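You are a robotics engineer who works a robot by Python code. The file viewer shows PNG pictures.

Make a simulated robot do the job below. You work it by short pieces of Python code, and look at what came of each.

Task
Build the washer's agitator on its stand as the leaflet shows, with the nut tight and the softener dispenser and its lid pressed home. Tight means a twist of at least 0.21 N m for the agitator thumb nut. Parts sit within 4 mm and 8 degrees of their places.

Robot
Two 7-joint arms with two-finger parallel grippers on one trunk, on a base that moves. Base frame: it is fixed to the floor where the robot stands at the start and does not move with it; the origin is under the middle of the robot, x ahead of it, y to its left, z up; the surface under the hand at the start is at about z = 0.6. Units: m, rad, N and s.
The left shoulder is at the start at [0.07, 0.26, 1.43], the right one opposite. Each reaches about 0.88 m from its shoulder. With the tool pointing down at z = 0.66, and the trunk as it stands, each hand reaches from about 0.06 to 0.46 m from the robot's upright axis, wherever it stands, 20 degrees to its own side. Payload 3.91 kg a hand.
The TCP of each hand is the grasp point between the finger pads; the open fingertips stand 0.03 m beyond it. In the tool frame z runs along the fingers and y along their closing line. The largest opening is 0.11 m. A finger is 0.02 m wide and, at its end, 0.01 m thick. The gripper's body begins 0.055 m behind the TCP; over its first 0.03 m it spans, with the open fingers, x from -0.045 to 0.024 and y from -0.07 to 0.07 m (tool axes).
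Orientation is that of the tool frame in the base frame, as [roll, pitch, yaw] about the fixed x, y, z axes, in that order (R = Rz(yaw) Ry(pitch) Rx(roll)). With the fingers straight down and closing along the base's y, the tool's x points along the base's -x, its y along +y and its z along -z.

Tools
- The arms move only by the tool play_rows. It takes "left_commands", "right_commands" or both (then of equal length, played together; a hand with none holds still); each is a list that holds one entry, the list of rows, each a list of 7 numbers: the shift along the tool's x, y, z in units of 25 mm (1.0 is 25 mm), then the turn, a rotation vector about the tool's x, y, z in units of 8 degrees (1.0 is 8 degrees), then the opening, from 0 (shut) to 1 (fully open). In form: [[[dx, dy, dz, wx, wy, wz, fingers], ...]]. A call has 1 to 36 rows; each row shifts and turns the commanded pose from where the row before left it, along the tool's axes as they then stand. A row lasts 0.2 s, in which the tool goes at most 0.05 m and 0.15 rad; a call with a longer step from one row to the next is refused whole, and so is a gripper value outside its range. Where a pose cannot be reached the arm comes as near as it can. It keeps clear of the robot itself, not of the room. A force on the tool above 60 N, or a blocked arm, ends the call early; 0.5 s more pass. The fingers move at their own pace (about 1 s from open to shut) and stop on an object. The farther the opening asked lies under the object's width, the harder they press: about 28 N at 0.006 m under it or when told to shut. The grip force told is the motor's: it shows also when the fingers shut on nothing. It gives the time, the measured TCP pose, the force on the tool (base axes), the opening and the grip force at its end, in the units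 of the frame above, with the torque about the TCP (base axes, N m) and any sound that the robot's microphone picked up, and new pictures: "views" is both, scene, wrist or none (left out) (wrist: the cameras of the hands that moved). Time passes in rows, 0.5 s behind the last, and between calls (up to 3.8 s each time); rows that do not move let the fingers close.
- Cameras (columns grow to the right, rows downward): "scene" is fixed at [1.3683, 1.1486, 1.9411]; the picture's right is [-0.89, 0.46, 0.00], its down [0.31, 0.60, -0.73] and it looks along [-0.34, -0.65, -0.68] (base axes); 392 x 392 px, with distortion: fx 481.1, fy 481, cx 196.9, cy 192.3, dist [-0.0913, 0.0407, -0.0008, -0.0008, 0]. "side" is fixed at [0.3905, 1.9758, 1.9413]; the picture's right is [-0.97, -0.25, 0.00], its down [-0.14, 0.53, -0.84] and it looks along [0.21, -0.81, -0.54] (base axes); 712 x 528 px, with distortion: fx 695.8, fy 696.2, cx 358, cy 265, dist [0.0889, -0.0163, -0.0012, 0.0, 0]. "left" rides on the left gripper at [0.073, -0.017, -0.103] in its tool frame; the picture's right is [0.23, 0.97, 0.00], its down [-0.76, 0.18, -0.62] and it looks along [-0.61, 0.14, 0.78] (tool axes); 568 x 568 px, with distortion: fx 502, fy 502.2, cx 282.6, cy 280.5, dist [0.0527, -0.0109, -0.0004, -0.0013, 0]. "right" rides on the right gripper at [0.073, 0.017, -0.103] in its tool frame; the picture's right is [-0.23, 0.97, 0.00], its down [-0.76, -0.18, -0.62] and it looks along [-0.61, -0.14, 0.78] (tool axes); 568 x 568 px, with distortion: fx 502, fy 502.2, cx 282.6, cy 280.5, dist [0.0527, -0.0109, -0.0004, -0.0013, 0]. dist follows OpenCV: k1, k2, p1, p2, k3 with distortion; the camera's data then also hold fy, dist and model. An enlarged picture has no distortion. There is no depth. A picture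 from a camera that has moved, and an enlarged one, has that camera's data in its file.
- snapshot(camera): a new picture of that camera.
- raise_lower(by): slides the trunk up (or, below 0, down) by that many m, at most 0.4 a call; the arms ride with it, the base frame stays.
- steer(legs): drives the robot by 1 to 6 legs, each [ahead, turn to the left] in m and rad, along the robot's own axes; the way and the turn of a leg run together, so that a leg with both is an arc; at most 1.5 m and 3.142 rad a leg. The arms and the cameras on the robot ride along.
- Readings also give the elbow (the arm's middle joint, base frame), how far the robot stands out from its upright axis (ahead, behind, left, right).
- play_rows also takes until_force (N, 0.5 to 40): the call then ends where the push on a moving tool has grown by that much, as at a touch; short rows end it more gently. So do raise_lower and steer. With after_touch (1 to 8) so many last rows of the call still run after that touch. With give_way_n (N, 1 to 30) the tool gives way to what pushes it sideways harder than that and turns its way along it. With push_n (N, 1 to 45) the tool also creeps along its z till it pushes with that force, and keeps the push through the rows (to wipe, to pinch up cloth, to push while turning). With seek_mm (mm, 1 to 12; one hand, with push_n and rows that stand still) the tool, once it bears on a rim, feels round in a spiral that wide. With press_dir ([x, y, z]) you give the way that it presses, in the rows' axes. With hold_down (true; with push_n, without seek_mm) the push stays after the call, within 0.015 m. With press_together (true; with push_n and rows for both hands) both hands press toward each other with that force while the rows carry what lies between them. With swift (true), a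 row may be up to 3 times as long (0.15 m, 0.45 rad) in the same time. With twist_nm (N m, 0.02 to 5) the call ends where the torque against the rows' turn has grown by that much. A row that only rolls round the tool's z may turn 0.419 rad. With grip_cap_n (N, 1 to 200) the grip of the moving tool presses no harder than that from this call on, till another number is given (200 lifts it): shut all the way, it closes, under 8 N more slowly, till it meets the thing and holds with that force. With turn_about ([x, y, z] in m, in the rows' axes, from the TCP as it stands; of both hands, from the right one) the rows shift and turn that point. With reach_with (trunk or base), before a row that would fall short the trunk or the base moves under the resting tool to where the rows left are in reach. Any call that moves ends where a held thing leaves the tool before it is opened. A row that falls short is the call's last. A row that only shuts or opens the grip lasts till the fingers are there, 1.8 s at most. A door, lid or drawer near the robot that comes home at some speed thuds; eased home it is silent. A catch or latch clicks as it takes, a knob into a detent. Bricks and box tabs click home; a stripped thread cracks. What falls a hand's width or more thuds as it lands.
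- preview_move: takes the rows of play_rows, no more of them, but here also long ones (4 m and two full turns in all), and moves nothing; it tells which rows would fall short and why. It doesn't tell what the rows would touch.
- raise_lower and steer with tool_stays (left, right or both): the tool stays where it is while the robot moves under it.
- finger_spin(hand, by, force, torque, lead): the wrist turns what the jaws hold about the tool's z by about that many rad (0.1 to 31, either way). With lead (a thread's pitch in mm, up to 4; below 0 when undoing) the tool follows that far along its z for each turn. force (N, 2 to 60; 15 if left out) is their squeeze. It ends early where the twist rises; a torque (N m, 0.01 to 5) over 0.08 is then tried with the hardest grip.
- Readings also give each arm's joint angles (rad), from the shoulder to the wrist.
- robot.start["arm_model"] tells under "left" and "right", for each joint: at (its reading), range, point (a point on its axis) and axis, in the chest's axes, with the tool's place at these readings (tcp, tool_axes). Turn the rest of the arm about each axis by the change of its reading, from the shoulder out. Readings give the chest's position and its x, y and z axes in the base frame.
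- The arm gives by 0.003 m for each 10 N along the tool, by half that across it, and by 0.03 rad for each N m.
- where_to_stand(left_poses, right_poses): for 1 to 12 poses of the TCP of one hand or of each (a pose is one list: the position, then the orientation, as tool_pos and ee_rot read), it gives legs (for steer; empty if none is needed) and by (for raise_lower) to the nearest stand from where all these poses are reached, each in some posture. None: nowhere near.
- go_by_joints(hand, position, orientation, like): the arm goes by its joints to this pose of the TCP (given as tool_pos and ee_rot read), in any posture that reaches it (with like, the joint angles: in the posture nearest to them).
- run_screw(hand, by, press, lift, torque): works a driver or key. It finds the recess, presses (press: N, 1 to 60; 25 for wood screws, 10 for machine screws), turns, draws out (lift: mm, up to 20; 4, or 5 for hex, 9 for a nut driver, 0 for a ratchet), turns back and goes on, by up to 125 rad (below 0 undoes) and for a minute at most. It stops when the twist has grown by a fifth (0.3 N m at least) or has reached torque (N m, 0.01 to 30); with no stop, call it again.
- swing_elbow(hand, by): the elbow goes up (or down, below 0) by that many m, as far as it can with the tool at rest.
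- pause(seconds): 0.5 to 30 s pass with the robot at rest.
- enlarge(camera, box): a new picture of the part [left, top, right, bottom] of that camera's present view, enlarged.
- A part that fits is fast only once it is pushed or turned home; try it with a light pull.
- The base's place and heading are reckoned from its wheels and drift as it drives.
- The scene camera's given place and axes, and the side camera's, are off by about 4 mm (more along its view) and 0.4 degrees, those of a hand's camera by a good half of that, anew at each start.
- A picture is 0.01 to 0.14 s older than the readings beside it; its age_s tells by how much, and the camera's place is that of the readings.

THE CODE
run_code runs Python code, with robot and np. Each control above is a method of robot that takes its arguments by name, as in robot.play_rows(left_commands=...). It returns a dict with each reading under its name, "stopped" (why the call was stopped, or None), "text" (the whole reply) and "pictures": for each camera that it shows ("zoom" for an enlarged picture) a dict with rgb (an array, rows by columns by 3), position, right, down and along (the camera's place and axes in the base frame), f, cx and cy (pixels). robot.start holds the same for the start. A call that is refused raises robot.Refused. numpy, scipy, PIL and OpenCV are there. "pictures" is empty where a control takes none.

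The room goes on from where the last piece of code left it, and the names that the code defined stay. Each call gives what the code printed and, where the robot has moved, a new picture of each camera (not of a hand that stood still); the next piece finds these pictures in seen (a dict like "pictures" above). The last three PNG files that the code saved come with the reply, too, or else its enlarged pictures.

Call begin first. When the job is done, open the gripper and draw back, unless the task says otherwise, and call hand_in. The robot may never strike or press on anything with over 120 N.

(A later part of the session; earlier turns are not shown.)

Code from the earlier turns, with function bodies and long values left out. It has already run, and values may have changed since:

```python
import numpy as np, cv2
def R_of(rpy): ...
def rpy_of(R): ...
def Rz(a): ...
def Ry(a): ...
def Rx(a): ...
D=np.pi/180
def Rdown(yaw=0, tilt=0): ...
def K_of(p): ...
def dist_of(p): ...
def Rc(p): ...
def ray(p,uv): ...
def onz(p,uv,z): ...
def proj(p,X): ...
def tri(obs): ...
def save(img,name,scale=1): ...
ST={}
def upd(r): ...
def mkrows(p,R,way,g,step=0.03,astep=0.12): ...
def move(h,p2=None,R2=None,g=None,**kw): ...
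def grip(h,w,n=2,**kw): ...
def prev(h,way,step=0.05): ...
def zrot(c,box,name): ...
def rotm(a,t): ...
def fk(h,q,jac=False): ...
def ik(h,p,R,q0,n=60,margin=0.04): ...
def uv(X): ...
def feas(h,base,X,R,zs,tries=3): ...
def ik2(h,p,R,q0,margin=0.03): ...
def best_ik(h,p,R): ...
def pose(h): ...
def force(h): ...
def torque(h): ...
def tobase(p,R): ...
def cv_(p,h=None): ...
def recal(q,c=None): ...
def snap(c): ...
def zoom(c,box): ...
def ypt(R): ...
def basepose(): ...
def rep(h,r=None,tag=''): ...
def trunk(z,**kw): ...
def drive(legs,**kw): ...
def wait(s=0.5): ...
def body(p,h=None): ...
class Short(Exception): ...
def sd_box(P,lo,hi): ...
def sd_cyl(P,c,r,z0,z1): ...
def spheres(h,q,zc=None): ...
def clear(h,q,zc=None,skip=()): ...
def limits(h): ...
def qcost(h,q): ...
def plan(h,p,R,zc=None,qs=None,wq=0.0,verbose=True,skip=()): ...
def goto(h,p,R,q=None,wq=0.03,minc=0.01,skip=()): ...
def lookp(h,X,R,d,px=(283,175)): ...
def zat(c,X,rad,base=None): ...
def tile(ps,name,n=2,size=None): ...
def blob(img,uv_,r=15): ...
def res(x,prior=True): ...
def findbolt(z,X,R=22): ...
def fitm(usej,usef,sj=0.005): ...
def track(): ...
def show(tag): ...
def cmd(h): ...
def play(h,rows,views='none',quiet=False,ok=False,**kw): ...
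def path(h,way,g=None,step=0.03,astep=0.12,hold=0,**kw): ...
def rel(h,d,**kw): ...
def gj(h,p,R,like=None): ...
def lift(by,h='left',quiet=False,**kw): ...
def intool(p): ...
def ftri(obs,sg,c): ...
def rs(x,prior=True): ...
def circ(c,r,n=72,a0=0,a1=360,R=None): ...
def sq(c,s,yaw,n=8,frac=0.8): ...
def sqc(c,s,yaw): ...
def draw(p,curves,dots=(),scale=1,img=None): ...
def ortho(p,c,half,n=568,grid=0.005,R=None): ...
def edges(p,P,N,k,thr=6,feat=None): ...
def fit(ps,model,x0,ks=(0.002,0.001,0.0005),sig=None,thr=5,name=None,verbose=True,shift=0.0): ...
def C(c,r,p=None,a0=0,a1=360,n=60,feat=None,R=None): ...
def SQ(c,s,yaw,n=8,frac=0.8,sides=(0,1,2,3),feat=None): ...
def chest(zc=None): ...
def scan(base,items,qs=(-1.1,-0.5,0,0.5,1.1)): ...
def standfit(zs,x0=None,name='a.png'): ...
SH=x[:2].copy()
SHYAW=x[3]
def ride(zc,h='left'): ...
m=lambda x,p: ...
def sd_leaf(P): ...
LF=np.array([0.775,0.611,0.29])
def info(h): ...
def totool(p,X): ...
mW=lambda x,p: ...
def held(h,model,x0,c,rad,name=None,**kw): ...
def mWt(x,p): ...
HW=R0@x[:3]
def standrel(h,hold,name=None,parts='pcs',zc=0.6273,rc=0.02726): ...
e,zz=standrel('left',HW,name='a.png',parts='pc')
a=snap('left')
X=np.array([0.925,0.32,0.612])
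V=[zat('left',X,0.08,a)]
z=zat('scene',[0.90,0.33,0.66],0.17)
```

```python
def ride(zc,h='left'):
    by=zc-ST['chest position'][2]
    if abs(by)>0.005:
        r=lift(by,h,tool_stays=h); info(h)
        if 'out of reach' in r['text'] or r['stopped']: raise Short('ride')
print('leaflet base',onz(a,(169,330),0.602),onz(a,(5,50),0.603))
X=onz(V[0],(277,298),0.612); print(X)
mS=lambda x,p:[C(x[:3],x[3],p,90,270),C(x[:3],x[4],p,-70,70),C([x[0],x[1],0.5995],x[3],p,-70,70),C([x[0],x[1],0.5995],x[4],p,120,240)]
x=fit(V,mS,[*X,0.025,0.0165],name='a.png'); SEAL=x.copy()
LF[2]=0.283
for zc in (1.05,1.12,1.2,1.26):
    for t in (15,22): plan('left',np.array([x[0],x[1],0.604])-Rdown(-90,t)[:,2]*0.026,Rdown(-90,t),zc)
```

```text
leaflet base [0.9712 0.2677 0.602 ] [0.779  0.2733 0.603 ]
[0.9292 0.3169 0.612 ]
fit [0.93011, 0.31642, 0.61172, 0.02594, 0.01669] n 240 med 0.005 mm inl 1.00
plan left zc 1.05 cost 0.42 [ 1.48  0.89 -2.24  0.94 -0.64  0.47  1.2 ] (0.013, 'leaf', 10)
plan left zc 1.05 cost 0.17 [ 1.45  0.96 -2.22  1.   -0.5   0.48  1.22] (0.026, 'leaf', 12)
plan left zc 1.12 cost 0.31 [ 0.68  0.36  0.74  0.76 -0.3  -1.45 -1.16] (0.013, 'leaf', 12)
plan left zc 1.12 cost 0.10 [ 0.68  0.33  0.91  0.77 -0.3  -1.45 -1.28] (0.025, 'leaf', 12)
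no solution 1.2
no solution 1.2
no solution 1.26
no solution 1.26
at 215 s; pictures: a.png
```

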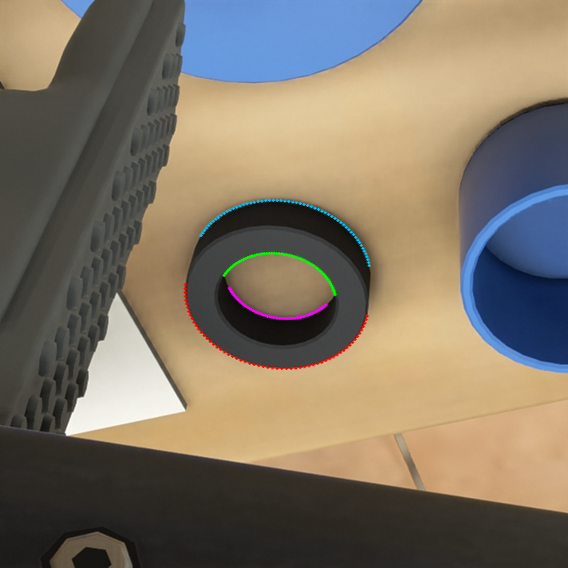

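```python
LF[2]=0.276
R=Rdown(-90,22)
move('left',[0.84,0.39,0.76],R); info('left')
ride(1.22)
move('left',[0.90,0.365,0.72],R); info('left')
ride(1.13)
move('left',[0.93,0.34,0.685],R); info('left'); wait()
z=zat('left',SEAL[:3],0.045)
mS=lambda x,p:[C(x[:3],0.02594,p,90,270),C(x[:3],0.01669,p,-70,70),C([x[0],x[1],x[2]-0.0122],0.02594,p,-70,70),C([x[0],x[1],x[2]-0.0122],0.01669,p,120,240)]
x=fit([z],mS,SEAL[:3],sig=[1,1,0.001],name='a.png',ks=(0.003,0.0015,0.0005))
```

```text
left t 217.2 p [0.8425 0.3913 0.7611] ypt [-89.8  22.4  -0.1] F [ 0.4 -0.3  0. ] T [ 0.02 -0.    0.  ] w 0.0698 gf 0.0 zc 1.3326 stop None
   q [0.429, 0.206, 1.129, 1.002, -0.628, -1.433, -1.159] (0.076, 'agi3', 18)
 left t 219.5 p [0.8432 0.3895 0.7621] ypt [-90.1  22.4   0. ] F [-0.1  0.2  0. ] T [0.01 0.   0.02] w 0.0698 gf 0.0 zc 1.2194 stop None
   q [0.602, 0.091, 1.314, 1.396, -0.709, -1.864, -1.206] (0.076, 'agi3', 18)
 left t 220.5 p [0.9033 0.3658 0.7208] ypt [-90.2  22.4  -0.3] F [-0.2 -0.8 -0.5] T [-0.02  0.01 -0.01] w 0.0698 gf 0.0 zc 1.2198 stop None
   q [0.585, 0.304, 1.054, 0.93, -0.586, -1.536, -1.126] (0.071, 'leaf', 14)
 left t 222.4 p [0.9036 0.3656 0.7218] ypt [-90.2  22.5   0. ] F [-0.5  0.4 -0.5] T [-0.    0.01 -0.02] w 0.0698 gf 0.1 zc 1.1313 stop None
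   q [0.702, 0.229, 1.168, 1.204, -0.667, -1.85, -1.107] (0.07, 'shaft', 3)
 left t 223.3 p [0.9308 0.3391 0.685 ] ypt [-89.7  21.8  -0.3] F [ 0.6 -0.1  1.2] T [-0.02 -0.03  0.  ] w 0.0698 gf 0.1 zc 1.1313 stop None
   q [0.688, 0.337, 0.983, 0.911, -0.581, -1.607, -1.052] (0.045, 'leaf', 10)
fit [0.92711, 0.3159, 0.61235] n 216 med 0.037 mm inl 0.93
at 224 s; pictures: scene, right, left, side, a.png
```

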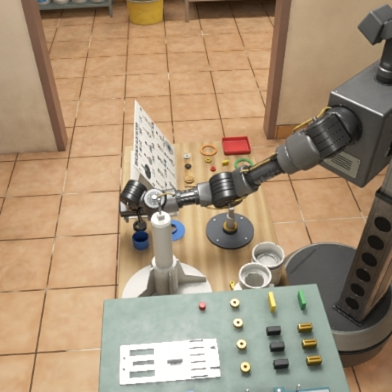

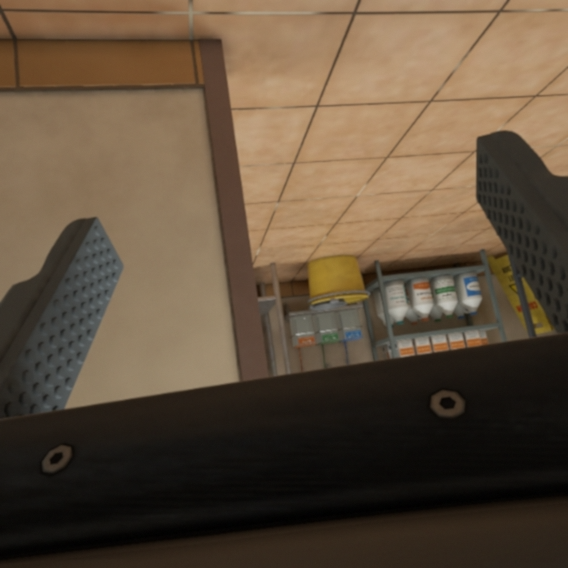

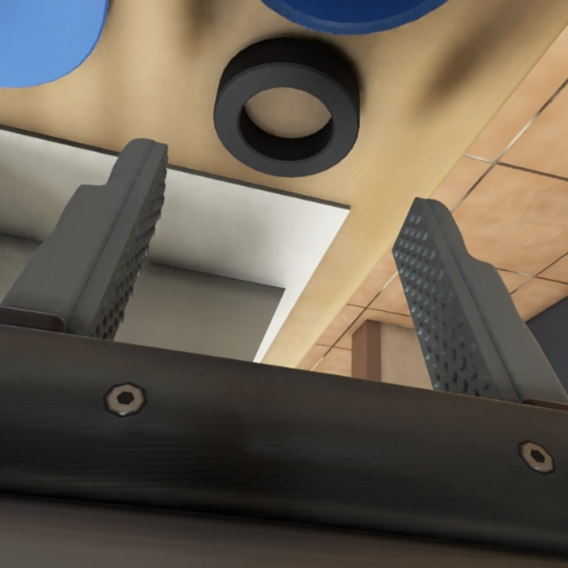

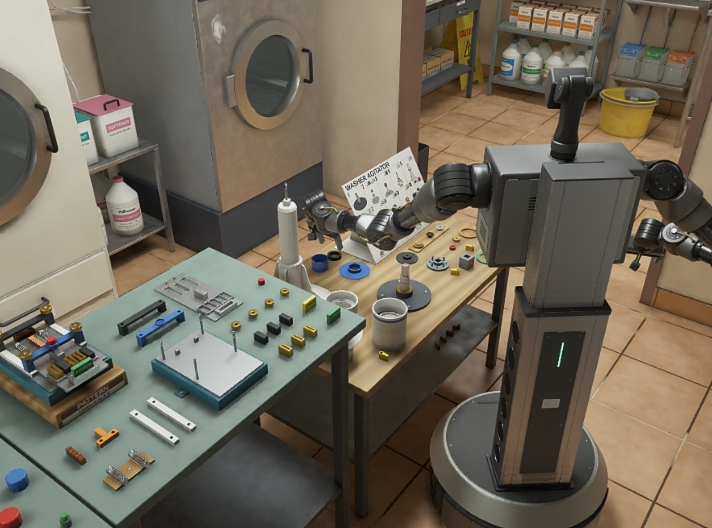

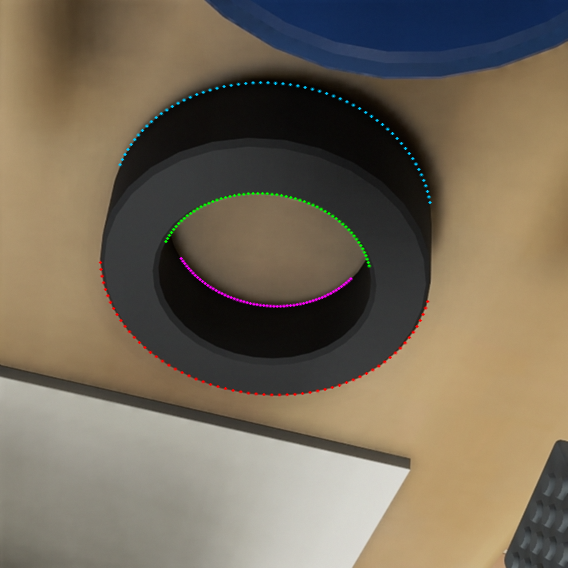

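```python
R=Rdown(-90,22)
tip=np.array([0.9277,0.314,0.6058]); pg=tip-0.03*R[:,2]; print(pg)
path('left',[(pg+[0,0,0.02],R)],step=0.015); info('left')
r=move('left',pg,R,step=0.005,until_force=5); info('left'); wait()
z=zat('left',x,0.045); x=fit([z],mS,x,sig=[1,1,0.001]); print(totool(z,x),x-z['tp']); i1=fit.ims[0]
grip('left',0.045,3)
rel('left',[0,0.012,0.05],step=0.015); wait()
p,Rr=pose('left'); z=zat('left',x+[0,0.012,0.05],0.045)
def mSt(x,p):
    R=Rx(x[3]*D)@Ry(x[4]*D); c=x[:3]; b=c-R[:,2]*0.0122
    return [C(c,0.02594,p,110,250,R=R),C(c,0.01669,p,-70,70,R=R),C(b,0.02594,p,-65,65,R=R),C(b,0.01669,p,120,240,R=R)]
x2=fit([z],mSt,[*(x+[0,0.012,0.05]),0,0],sig=[1,1,0.002,3,3],ks=(0.003,0.0015,0.0005)); print(totool(z,x2[:3])); tile([i1,fit.ims[0]],'a.png')
```

```text
[0.9277 0.3252 0.6336]
 left t 224.9 p [0.9265 0.3258 0.6527] ypt [-89.7  21.7  -0.3] F [-0.5  0.8  0. ] T [ 0.01 -0.02  0.03] w 0.0698 gf 0.1 zc 1.1313 stop None
   q [0.67, 0.354, 0.909, 0.794, -0.531, -1.471, -1.058] (0.031, 'leaf', 10)
 left t 226.2 p [0.9263 0.3253 0.6461] ypt [-89.7  21.7  -0.1] F [0.4 0.8 0.5] T [ 0.03 -0.05  0.02] w 0.0698 gf 0.1 zc 1.1312 stop stopped in row 4 (left hand): the force on the tool changed by as much as was asked; the commanded pose now lies on the row's line, as far along as the tool got
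   > stopped in row 4 (left hand): the force on the tool changed by as much as was asked; the commanded pose now lies on the row's line, as far along as the tool got
   q [0.667, 0.36, 0.895, 0.766, -0.522, -1.442, -1.061] (0.03, 'leaf', 10)
fit [0.9273, 0.31693, 0.61272] n 28 med 0.233 mm inl 0.54
[0.0046 0.0009 0.0341] [ 0.0008 -0.0083 -0.0334]
 left t 227.6 p [0.9265 0.3252 0.6459] ypt [-89.7  21.7  -0.3] F [0.1 0.5 0. ] T [ 0.   -0.01  0.01] w 0.0447 gf 0.0 zc 1.1313 stop None
   > left_mean force: [-0.19, 0.18, 0.18]
   > right_mean force: [0.13, -0.09, -0.02]
 left t 229.0 p [0.9271 0.337  0.6947] ypt [-89.7  21.8  -0.1] F [-0.7  0.3 -0.6] T [ 0.01 -0.01  0.02] w 0.0447 gf 0.0 zc 1.1313 stop None
fit [0.92899, 0.33287, 0.66577, 10.54823, 0.7962] n 72 med 0.300 mm inl 0.50
[0.0067 0.0019 0.0283]
at 229 s; pictures: scene, left, side, a.png
```

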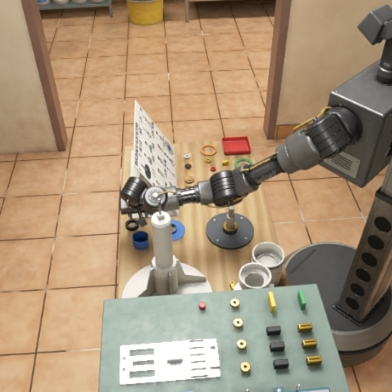

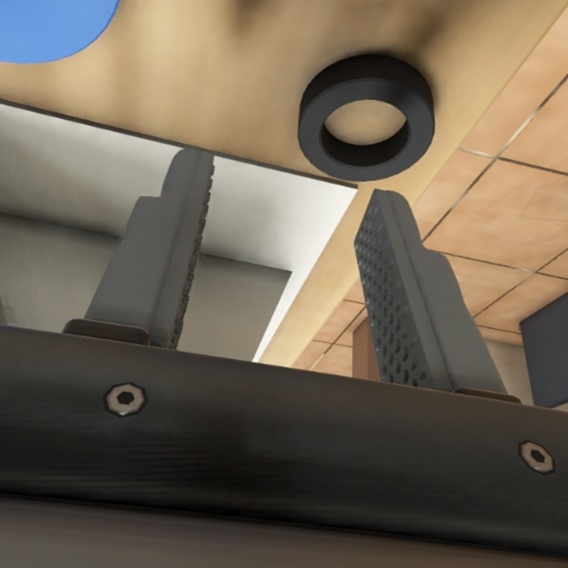

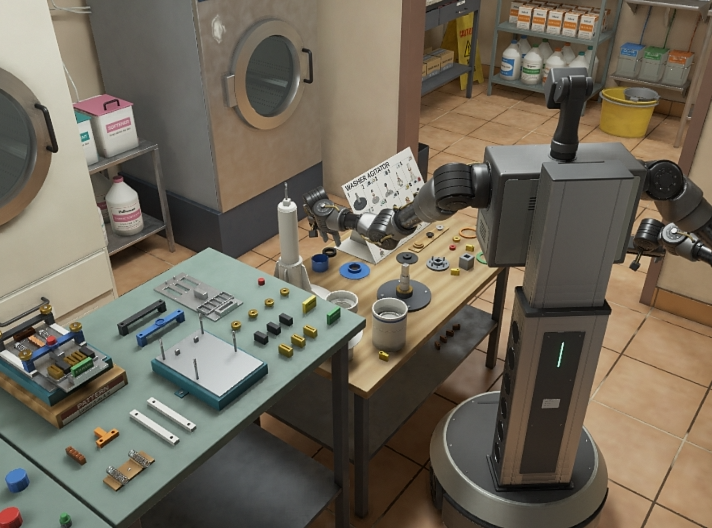

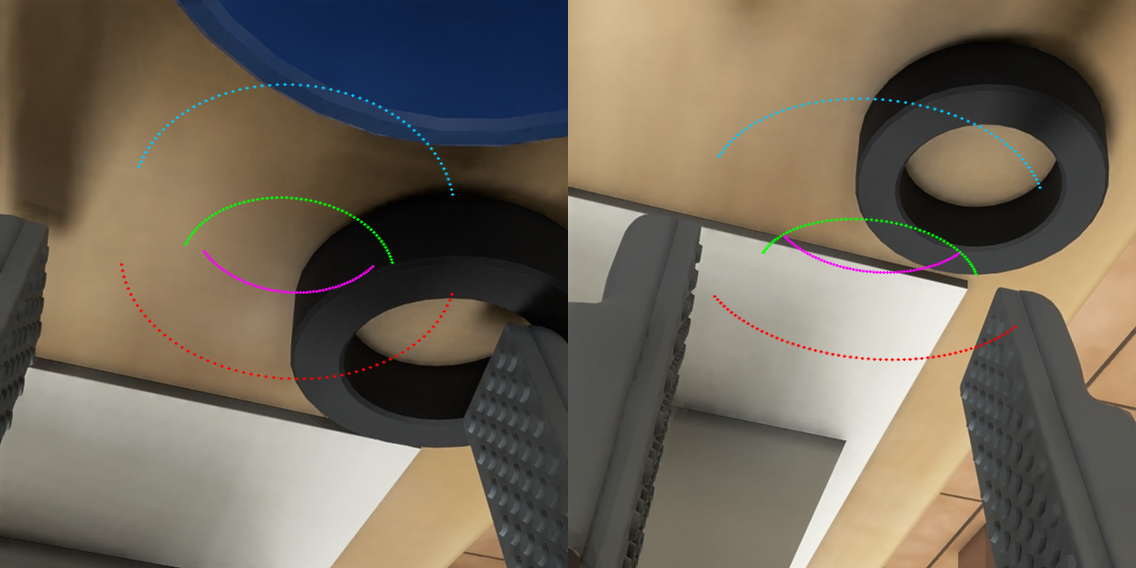

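```python
grip('left',0.075,3); a=snap('left')
X=onz(a,(364,130),0.612); print(X)
z=zat('left',X,0.045,a)
x=fit([z],mS,X,sig=[1,1,0.001],name='a.png',ks=(0.003,0.0015,0.0005))
print('leaflet corner',onz(a,(357,187),0.602),'table edge',onz(a,(460,145),0.6))
R=Rdown(-90,22)
for zc in (1.05,1.09,1.13): plan('left',np.array([x[0],x[1],0.606])-R[:,2]*0.03,R,zc)
```

```text
left t 230.6 p [0.9272 0.337  0.6945] ypt [-89.6  21.7  -0.1] F [0.4 0.7 0.5] T [ 0.01 -0.01 -0.02] w 0.0748 gf 0.1 zc 1.1313 stop None
   > left_mean force: [-0.09, 0.08, -0.13]
   > right_mean force: [0.15, 0.11, -0.28]
[0.9555 0.3103 0.612 ]
fit [0.95634, 0.30813, 0.61241] n 240 med 0.040 mm inl 0.94
leaflet corner [0.9678 0.2684 0.602 ] table edge [1.0001 0.3034 0.6   ]
plan left zc 1.05 cost 0.16 [ 1.29  0.86 -1.81  0.64 -0.84  0.51  0.86] (0.026, 'leaf', 12)
plan left zc 1.09 cost 0.11 [ 0.77  0.4   0.86  0.68 -0.3  -1.46 -1.25] (0.026, 'leaf', 12)
plan left zc 1.13 cost 0.13 [ 0.82  0.43  0.86  0.45  0.   -1.28 -1.56] (0.026, 'leaf', 12)
at 231 s; pictures: scene, left, side, a.png
```

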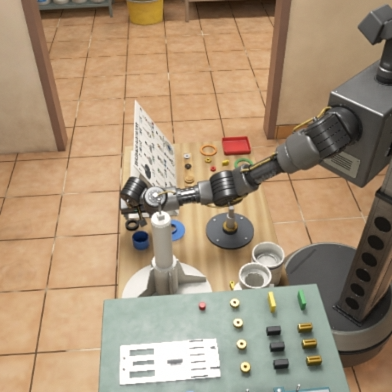

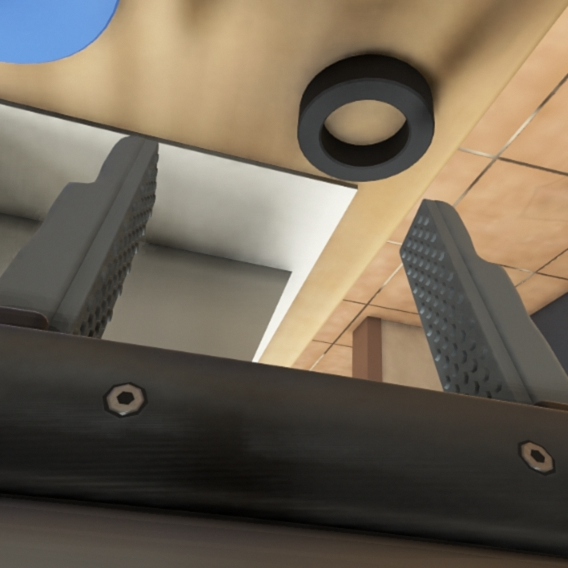

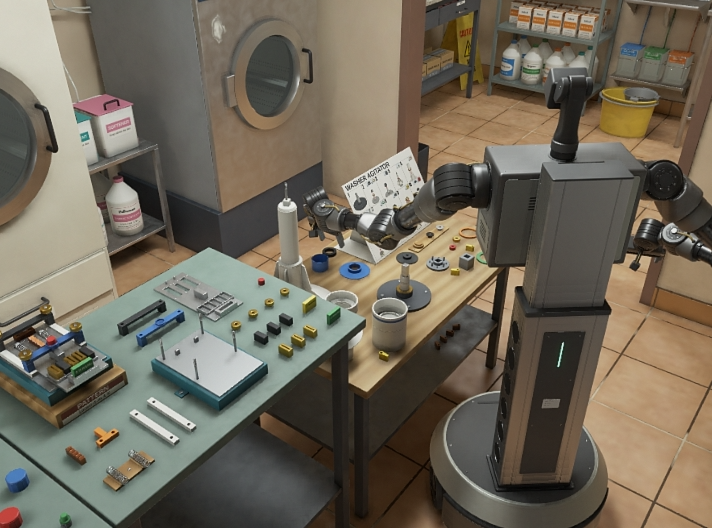

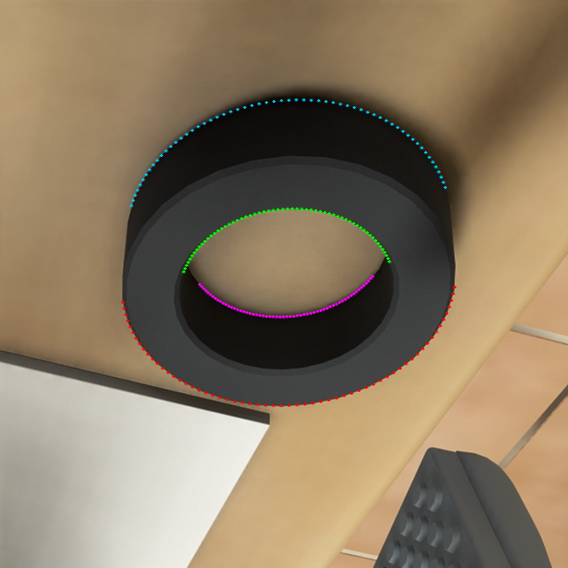

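```python
SEAL=x.copy(); R=Rdown(-90,22)
tip=np.array([SEAL[0],SEAL[1]-0.001,0.6062]); pg=tip-0.03*R[:,2]
move('left',pg+[0,0.01,0.05],R); info('left')
ride(1.095)
move('left',pg+[0,0,0.022],R,step=0.01); info('left'); wait()
z=zat('left',SEAL,0.05); x=fit([z],mS,SEAL,sig=[1,1,0.001],name='a.png'); print(totool(z,x),x-z['tp'])
```

```text
left t 231.5 p [0.9562 0.3296 0.6828] ypt [-90.1  22.2   0.4] F [-0.8 -0.4  0. ] T [-0.01  0.02  0.01] w 0.0748 gf 0.1 zc 1.1313 stop None
   q [0.754, 0.433, 0.873, 0.679, -0.513, -1.459, -1.07] (0.034, 'leaf', 10)
 left t 232.8 p [0.9563 0.3297 0.6831] ypt [-90.1  22.2   0.4] F [-0.2 -0.2 -0.6] T [-0.01 -0.02  0.01] w 0.0748 gf 0.0 zc 1.0948 stop None
   q [0.775, 0.396, 0.925, 0.817, -0.555, -1.599, -1.044] (0.035, 'leaf', 12)
 left t 233.8 p [0.9577 0.3175 0.6533] ypt [-90.1  22.2   0.4] F [-0.9  1.4  0.1] T [ 0.02 -0.01 -0.01] w 0.0748 gf 0.1 zc 1.0948 stop None
   q [0.768, 0.422, 0.859, 0.689, -0.504, -1.471, -1.063] (0.025, 'leaf', 12)
fit [0.95619, 0.30622, 0.61226] n 230 med 0.036 mm inl 0.95
[ 0.0048 -0.0017  0.0424] [-0.0015 -0.0115 -0.041 ]
at 234 s; pictures: scene, right, left, side, a.png
```

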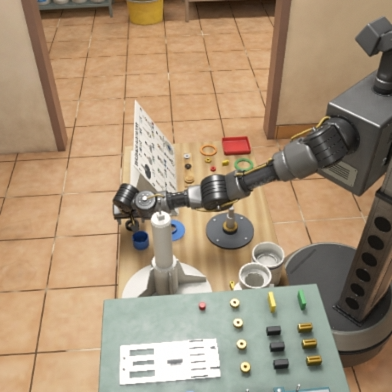

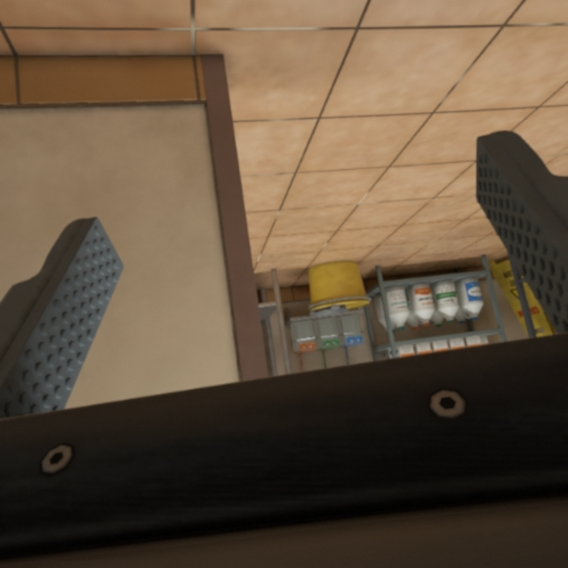

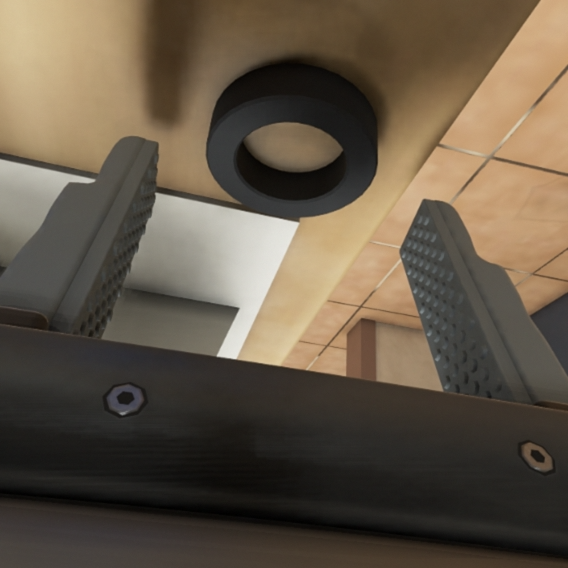

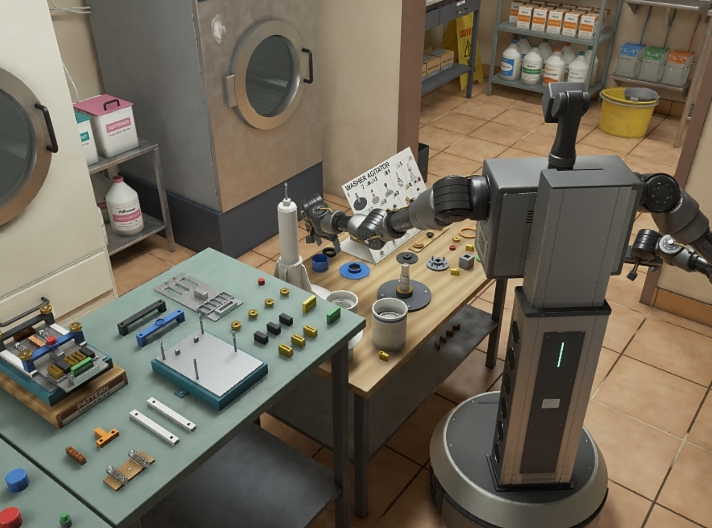

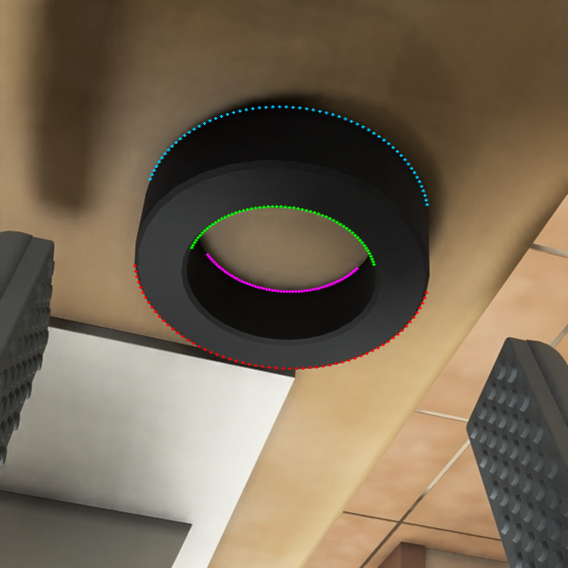

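```python
r=rel('left',[-0.0005,0,-0.019],step=0.005,until_force=4); wait()
z=zat('left',x,0.05); x1=fit([z],mS,x,sig=[1,1,0.001]); print(totool(z,x1),x1-z['tp']); i1=fit.ims[0]; tile([i1],'a.png',n=1)
assert not r['stopped'] and np.linalg.norm(x1-x)<0.003
grip('left',0.045,3)
assert ST['left_finger_force']>10
rel('left',[-0.01,0.012,0.05],step=0.015); wait()
z=zat('left',x+[-0.01,0.012,0.05],0.045)
x2=fit([z],mSt,[*(x+[-0.01,0.012,0.05]),0,0],sig=[1,1,0.002,3,3],ks=(0.003,0.0015,0.0005)); print(totool(z,x2[:3])); tile([i1,fit.ims[0]],'a.png')
HS=totool(z,x2[:3]); HSax=z['tR'].T@(Rx(x2[3]*D)@Ry(x2[4]*D))[:,2]; print(HSax)
```

```text
left t 235.6 p [0.9548 0.319  0.6332] ypt [-90.1  22.2   0.4] F [-0.2 -0.1 -0.6] T [ 0.01 -0.01  0.  ] w 0.0748 gf 0.1 zc 1.0948 stop None
fit [0.95717, 0.3068, 0.61244] n 231 med 0.061 mm inl 0.97
[-0.0033  0.0021  0.0241] [ 0.0023 -0.0122 -0.0211]
 left t 237.5 p [0.955  0.3189 0.6333] ypt [-90.1  22.2   0.4] F [-0.7 -0.3  0. ] T [0.03 0.01 0.02] w 0.0504 gf 27.4 zc 1.0948 stop None
   > left_mean force: [-0.1, -0.08, 0.12]
   > right_mean force: [-0.04, 0.0, -0.2]
 left t 238.7 p [0.9455 0.3298 0.6852] ypt [-90.   22.2   0.4] F [0.1 0.1 0.4] T [ 0.04 -0.01  0.01] w 0.0504 gf 27.3 zc 1.0948 stop None
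fit [0.94577, 0.31817, 0.66373, 0.24048, -0.14963] n 238 med 0.053 mm inl 1.00
[-0.003   0.      0.0239]
[-0.3804  0.0026 -0.9248]
at 239 s; pictures: scene, left, side, a.png
```

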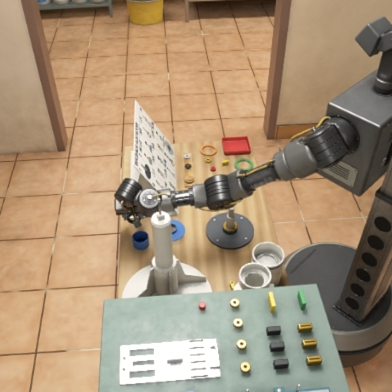

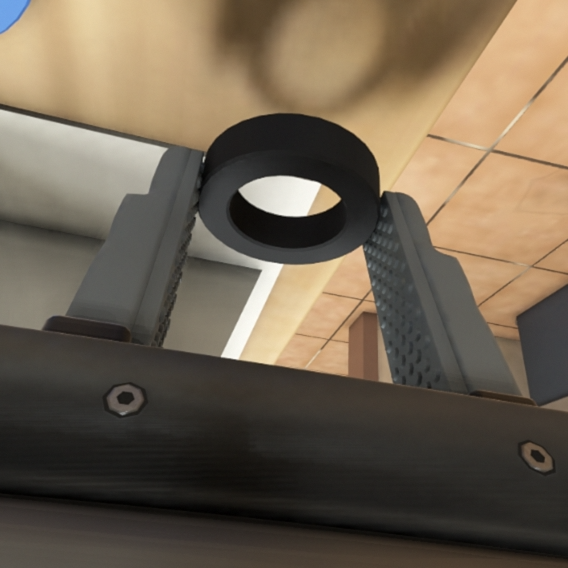

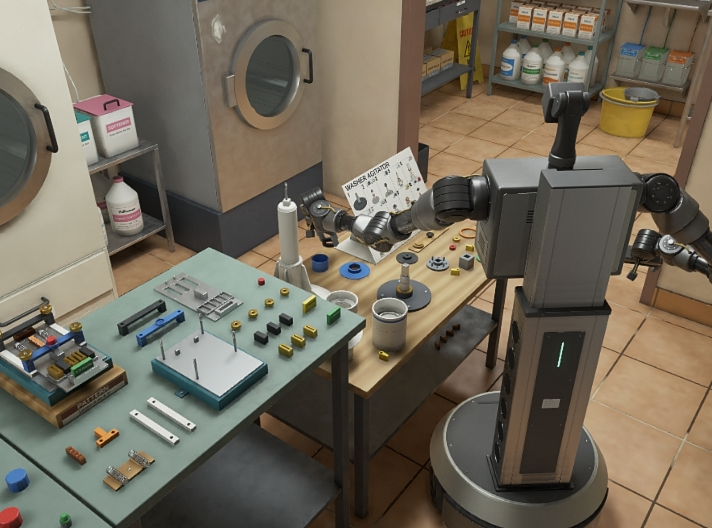

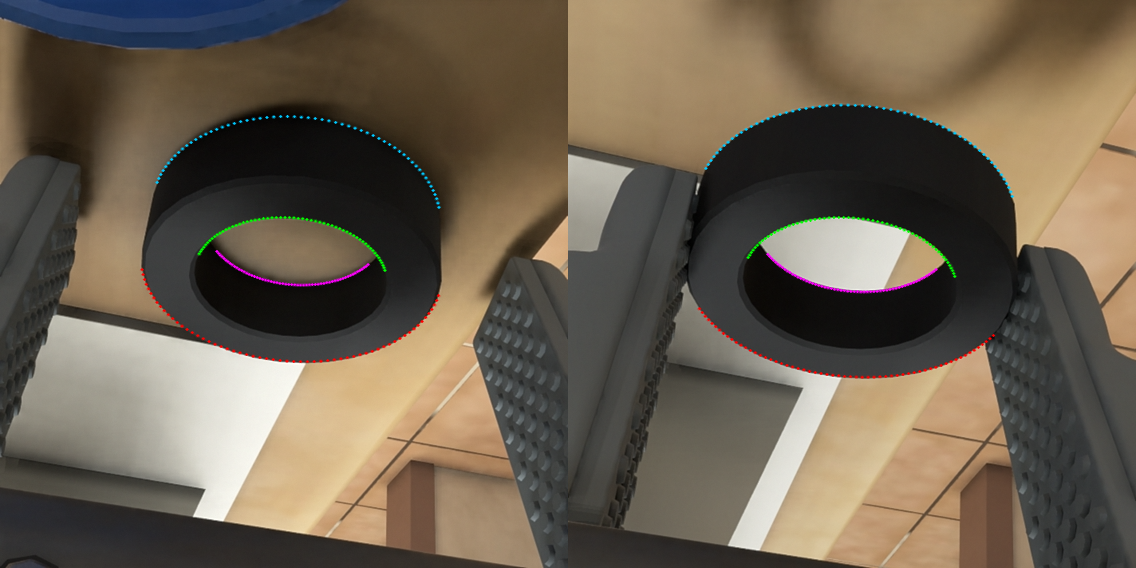

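```python
R=Rdown(-90,22)
move('left',[0.90,0.37,0.72],R); lift(0.06); ride(1.22)
move('left',[0.80,0.39,0.78],R); info('left')
ride(1.36)
R=Rdown(-60,22)
tgt=np.array([*SH,0.76])-R@HS
b=plan('left',tgt,R)
move('left',tgt+[0,0,0.01],R); info('left'); wait()
e,zz=standrel('left',HS,name='a.png',parts='pcs',zc=0.6305,rc=0.0264)
```

```text
left t 240.3 p [0.8995 0.3724 0.7178] ypt [-90.   22.1   0.3] F [-0.1 -0.   0.6] T [-0.01  0.02 -0.02] w 0.0504 gf 27.6 zc 1.0948 stop None
 left t 241.7 p [0.9008 0.3707 0.7767] ypt [-90.1  22.1   0.3] F [ 0.  -0.5 -0.1] T [ 0.02 -0.   -0.02] w 0.0504 gf 27.5 zc 1.1553 stop None
 left t 243.4 p [0.9003 0.3708 0.7766] ypt [-90.   22.1   0.3] F [-0.4  0.4 -1. ] T [ 0.03 -0.02 -0.02] w 0.0504 gf 27.3 zc 1.2192 stop None
   q [0.651, 0.248, 1.171, 1.134, -0.724, -1.758, -1.059] (0.078, 'leaf', 12)
 left t 244.7 p [0.802  0.3941 0.7764] ypt [-90.1  22.1   0.3] F [ 0.5 -0.1 -0.3] T [ 0.02  0.01 -0.03] w 0.0504 gf 27.6 zc 1.2193 stop None
   q [0.653, -0.028, 1.452, 1.611, -0.817, -1.993, -1.237] (0.089, 'agi3', 18)
 left t 247.4 p [0.8008 0.3925 0.7774] ypt [-90.1  22.1   0.3] F [-0.3 -0.4  0.3] T [ 0.01 -0.01  0.01] w 0.0504 gf 27.2 zc 1.3612 stop None
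   q [0.368, 0.103, 1.19, 1.154, -0.723, -1.463, -1.119] (0.089, 'agi3', 18)
plan left zc None cost 0.06 [-0.05  0.94 -0.84  1.9  -0.29 -0.83  1.25] (0.105, 'shaft', 13)
 left t 251.3 p [0.5888 0.3818 0.7912] ypt [-59.9  21.8  -0.1] F [ 0.8  0.9 -1.6] T [ 0.01  0.01 -0.02] w 0.0504 gf 27.1 zc 1.3614 stop None
   q [-0.372, 0.265, 0.216, 1.911, -0.843, -1.025, 0.642] (0.115, 'shaft', 13)
fit [0.59607, 0.37365, -0.00047] n 26 med 0.130 mm inl 0.62
held at [0.5946 0.3716 0.77  ] err mm [1.43 2.03] dz -0.5
at 252 s; pictures: scene, right, left, side, a.png
```

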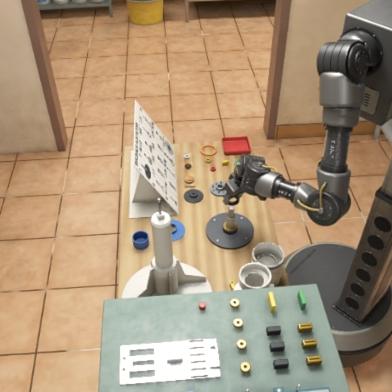

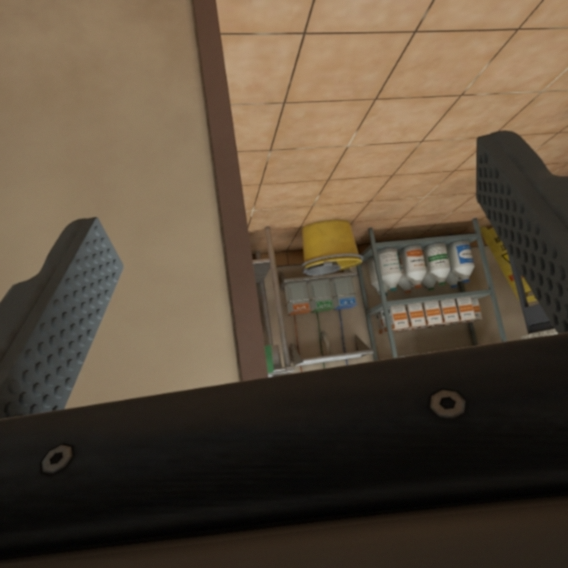

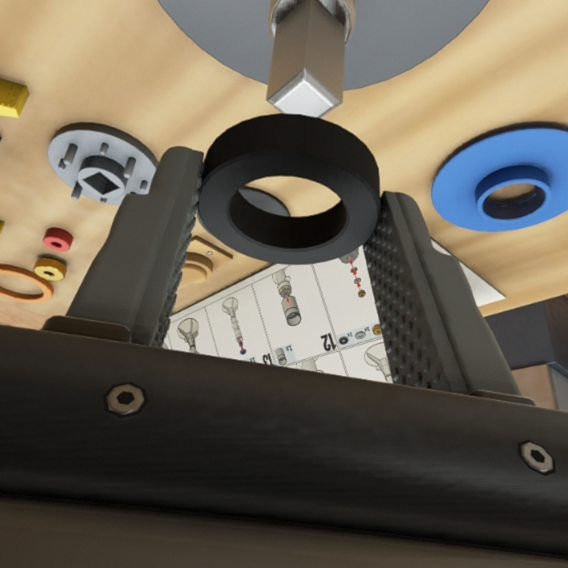

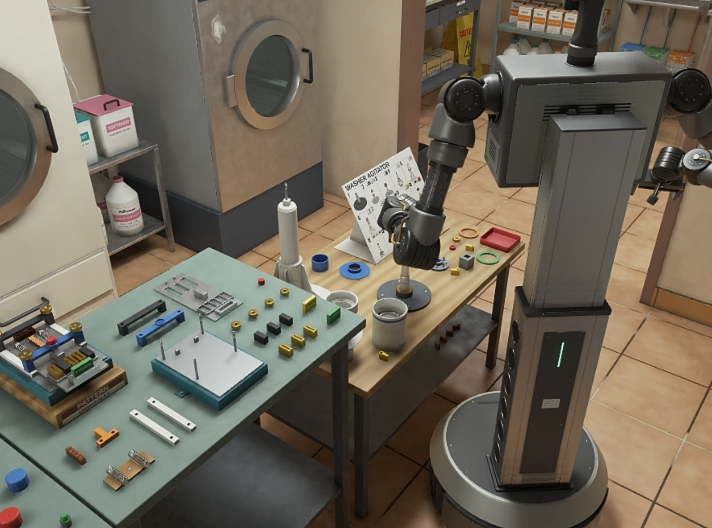

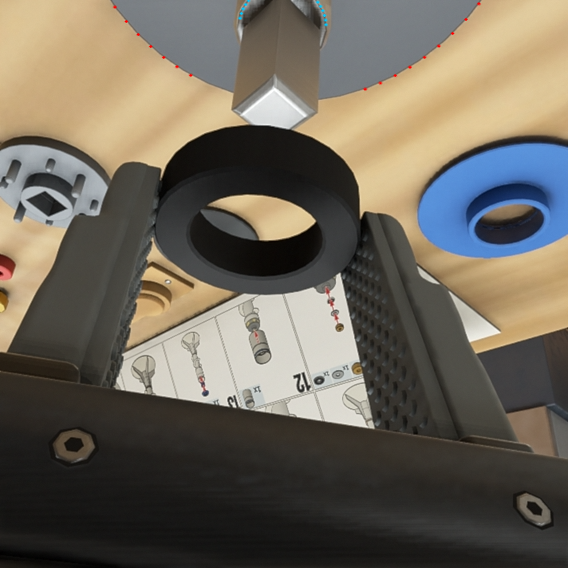

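```python
r=rel('left',[0.001,0.0015,-0.02],step=0.01); 
r=rel('left',[0,0,0.705-(zz-0.02)],step=0.005,until_force=4); wait(); assert not r['stopped']
def sealrel(name=None):
    z=zat('left',[*SH,0.69],0.075)
    m=lambda x,p:[C([x[0],x[1],x[2]+0.6085],0.0899,p,60,140,n=30),C([x[0],x[1],x[2]+0.6085],0.0899,p,-140,-60,n=30),C([x[0],x[1],x[2]+0.6305],0.0264,p,-90,90),SQ([x[0],x[1],x[2]+0.72375],0.0137,SHYAW)]
    x=fit([z],m,[*SH,0],sig=[1,1,0.0007],name=name,ks=(0.003,0.0015,0.0006))
    X=z['tp']+z['tR']@HS; e=x[:2]-X[:2]; print('held at',X,'err',np.round(e*1000,2)); return e,X[2]-x[2]
e,zz=sealrel('a.png'); info('left')
```

```text
left t 252.7 p [0.5889 0.3842 0.7721] ypt [-60.1  21.8  -0.1] F [-0.2  0.3 -1.7] T [-0.01 -0.03  0.  ] w 0.0504 gf 27.2 zc 1.3614 stop None
 left t 255.1 p [0.5896 0.3849 0.7254] ypt [-59.9  21.8  -0.1] F [-0.1 -0.3 -0.7] T [-0.05 -0.03  0.01] w 0.0504 gf 27.6 zc 1.3614 stop None
fit [0.5953, 0.37464, 0.0016] n 92 med 0.214 mm inl 0.63
held at [0.5953 0.3749 0.7045] err [-0.02 -0.22]
   q [-0.365, 0.26, 0.106, 1.686, -0.511, -0.873, 0.363] (0.053, 'shaft', 13)
at 256 s; pictures: scene, left, side, a.png
```

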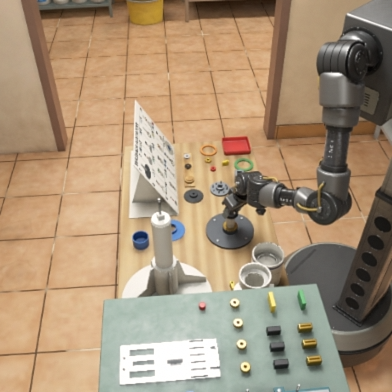

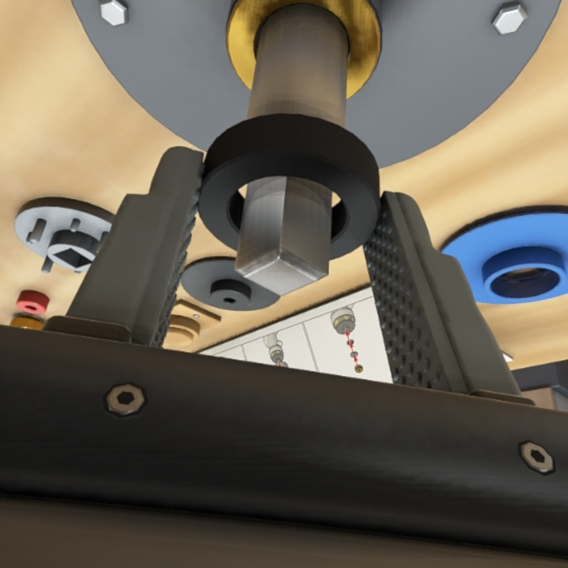

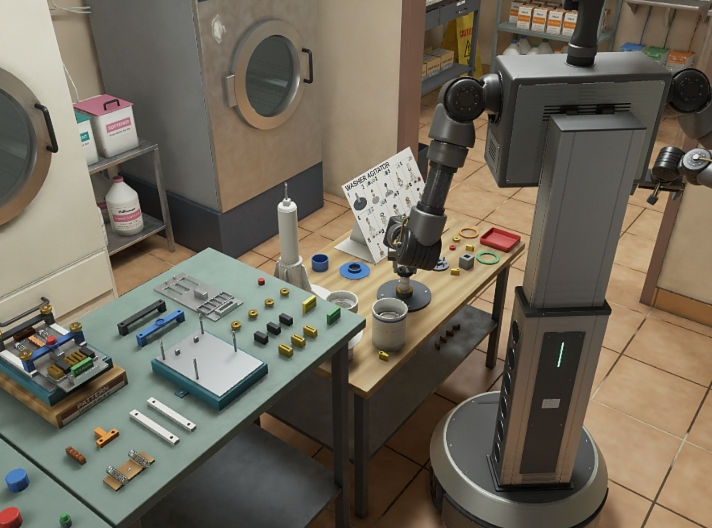

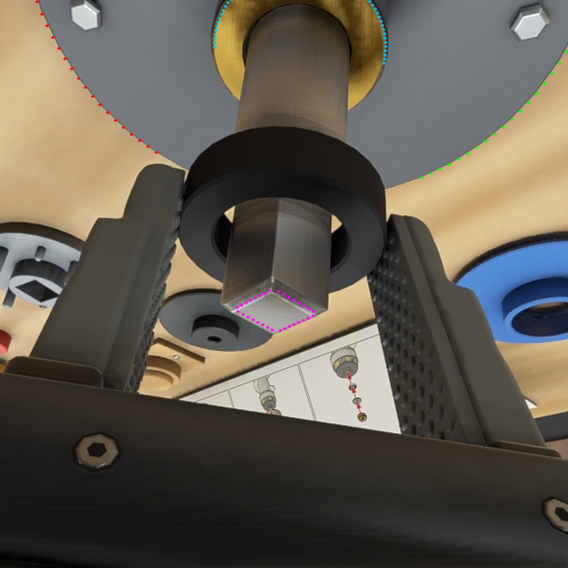

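```python
r=rel('left',[0,0,0.648-zz],step=0.005,until_force=6); wait()
X=pose('left')[0]+pose('left')[1]@HS; print(X)
assert X[2]<0.656
grip('left',0.068,3)
rel('left',[0,0,0.10],step=0.02)
R=Rdown(-30,5); move('left',lookp('left',[*SH,0.66],R,0.29),R); wait()
z=zat('left',[*SH,0.645],0.05)
m=lambda x,p:[C(x[:3],0.02594,p,90,130),C(x[:3],0.02594,p,-130,-90),C([x[0],x[1],x[2]-0.0122],0.02594,p,-70,70)]
x=fit([z],m,[*SH,0.643],sig=[0.001,0.001,0.003],name='a.png')
```

```text
left t 258.2 p [0.59   0.3836 0.674 ] ypt [-60.   21.8   0. ] F [ 2.2 -1.1  0.3] T [-0.02 -0.11  0.02] w 0.0504 gf 27.7 zc 1.3614 stop None
[0.5958 0.3735 0.6528]
 left t 259.9 p [0.588  0.3832 0.6732] ypt [-60.   21.8   0. ] F [-0.4  0.2  0.5] T [-0.03 -0.    0.01] w 0.0684 gf 0.2 zc 1.3614 stop None
   > left_mean force: [0.66, 0.0, 0.33]
   > right_mean force: [0.06, -0.15, -0.04]
 left t 262.2 p [0.5883 0.3836 0.7742] ypt [-60.   22.1   0. ] F [0.2 0.5 0.4] T [-0.02  0.01 -0.01] w 0.0684 gf 0.1 zc 1.3609 stop None
 left t 264.5 p [0.5304 0.3972 0.8101] ypt [-29.8   5.1  -0.1] F [-0.1  0.5  1. ] T [-0.02  0.04 -0.01] w 0.0684 gf 0.1 zc 1.3607 stop None
fit [0.59488, 0.37413, 0.64399] n 180 med 0.035 mm inl 0.95
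at 265 s; pictures: scene, left, side, a.png
```

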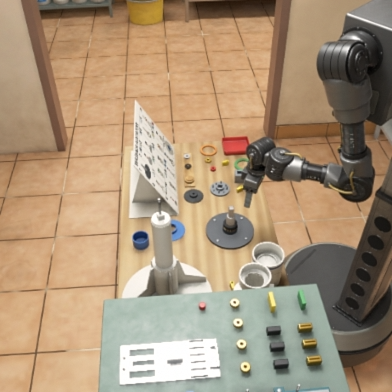

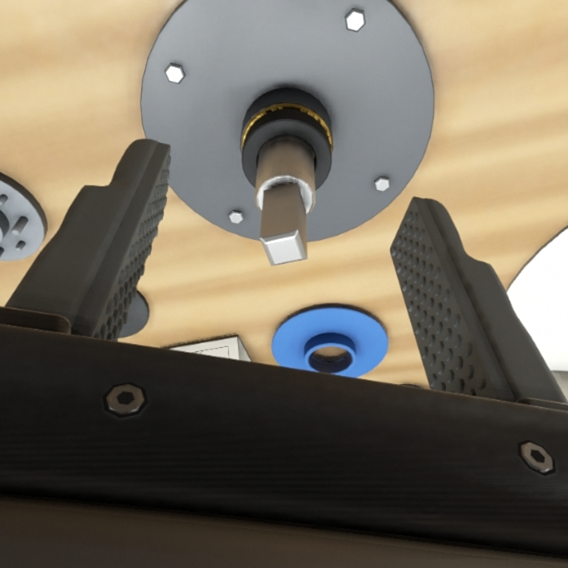

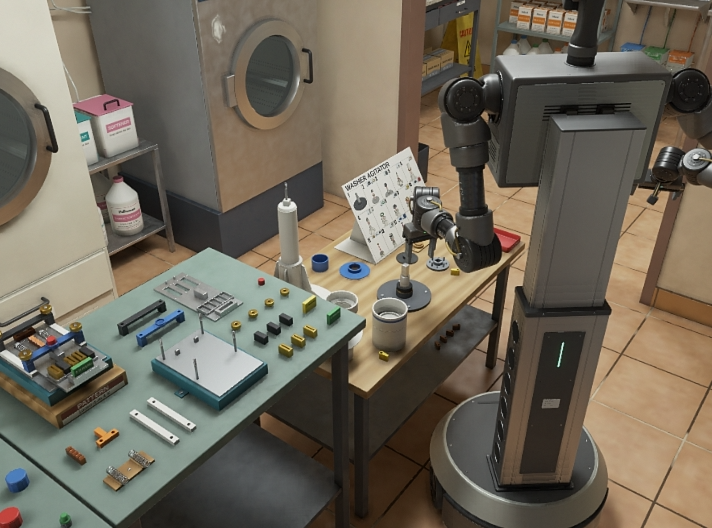

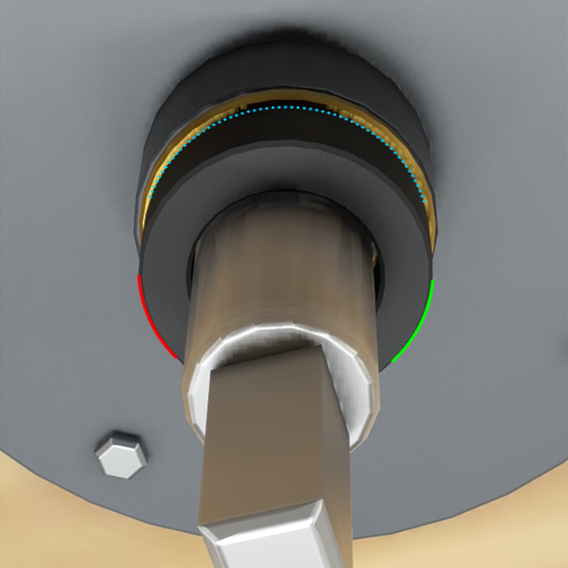

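```python
Xc=np.array([0.525,0.095,0.64])
V=[]
R=Rdown(-30,0); move('left',lookp('left',Xc,R,0.25),R); info('left'); ride(1.30); wait(); a=snap('left'); V.append(zat('left',Xc,0.05,a))
R=Rdown(-85,0); move('left',lookp('left',Xc,R,0.23),R); info('left'); wait(); V.append(zat('left',Xc,0.05))
tile(V,'a.png')
```

```text
left t 267.6 p [0.4893 0.1073 0.7583] ypt [-29.9  -0.   -0.2] F [-1.   0.  -0.1] T [-0.04 -0.02 -0.01] w 0.0684 gf 0.1 zc 1.3607 stop None
   q [0.274, -0.08, -0.361, 1.197, -0.283, -1.477, 1.023] (0.201, 'table', 14)
 left t 269.1 p [0.489  0.1069 0.7582] ypt [-29.9  -0.   -0.2] F [-0.5 -0.1  0.7] T [ 0.01  0.   -0.03] w 0.0684 gf 0.1 zc 1.3023 stop None
   q [0.244, -0.115, -0.293, 1.412, -0.311, -1.681, 0.993] (0.202, 'table', 15)
 left t 271.7 p [0.5164 0.1227 0.7403] ypt [-85.2   0.1   0. ] F [ 0.7 -0.8 -0.2] T [-0.03 -0.01 -0.03] w 0.0684 gf 0.1 zc 1.3022 stop None
   q [0.278, -0.082, -0.154, 1.323, -0.747, -1.621, 0.325] (0.184, 'table', 15)
at 272 s; pictures: scene, right, left, side, a.png
```

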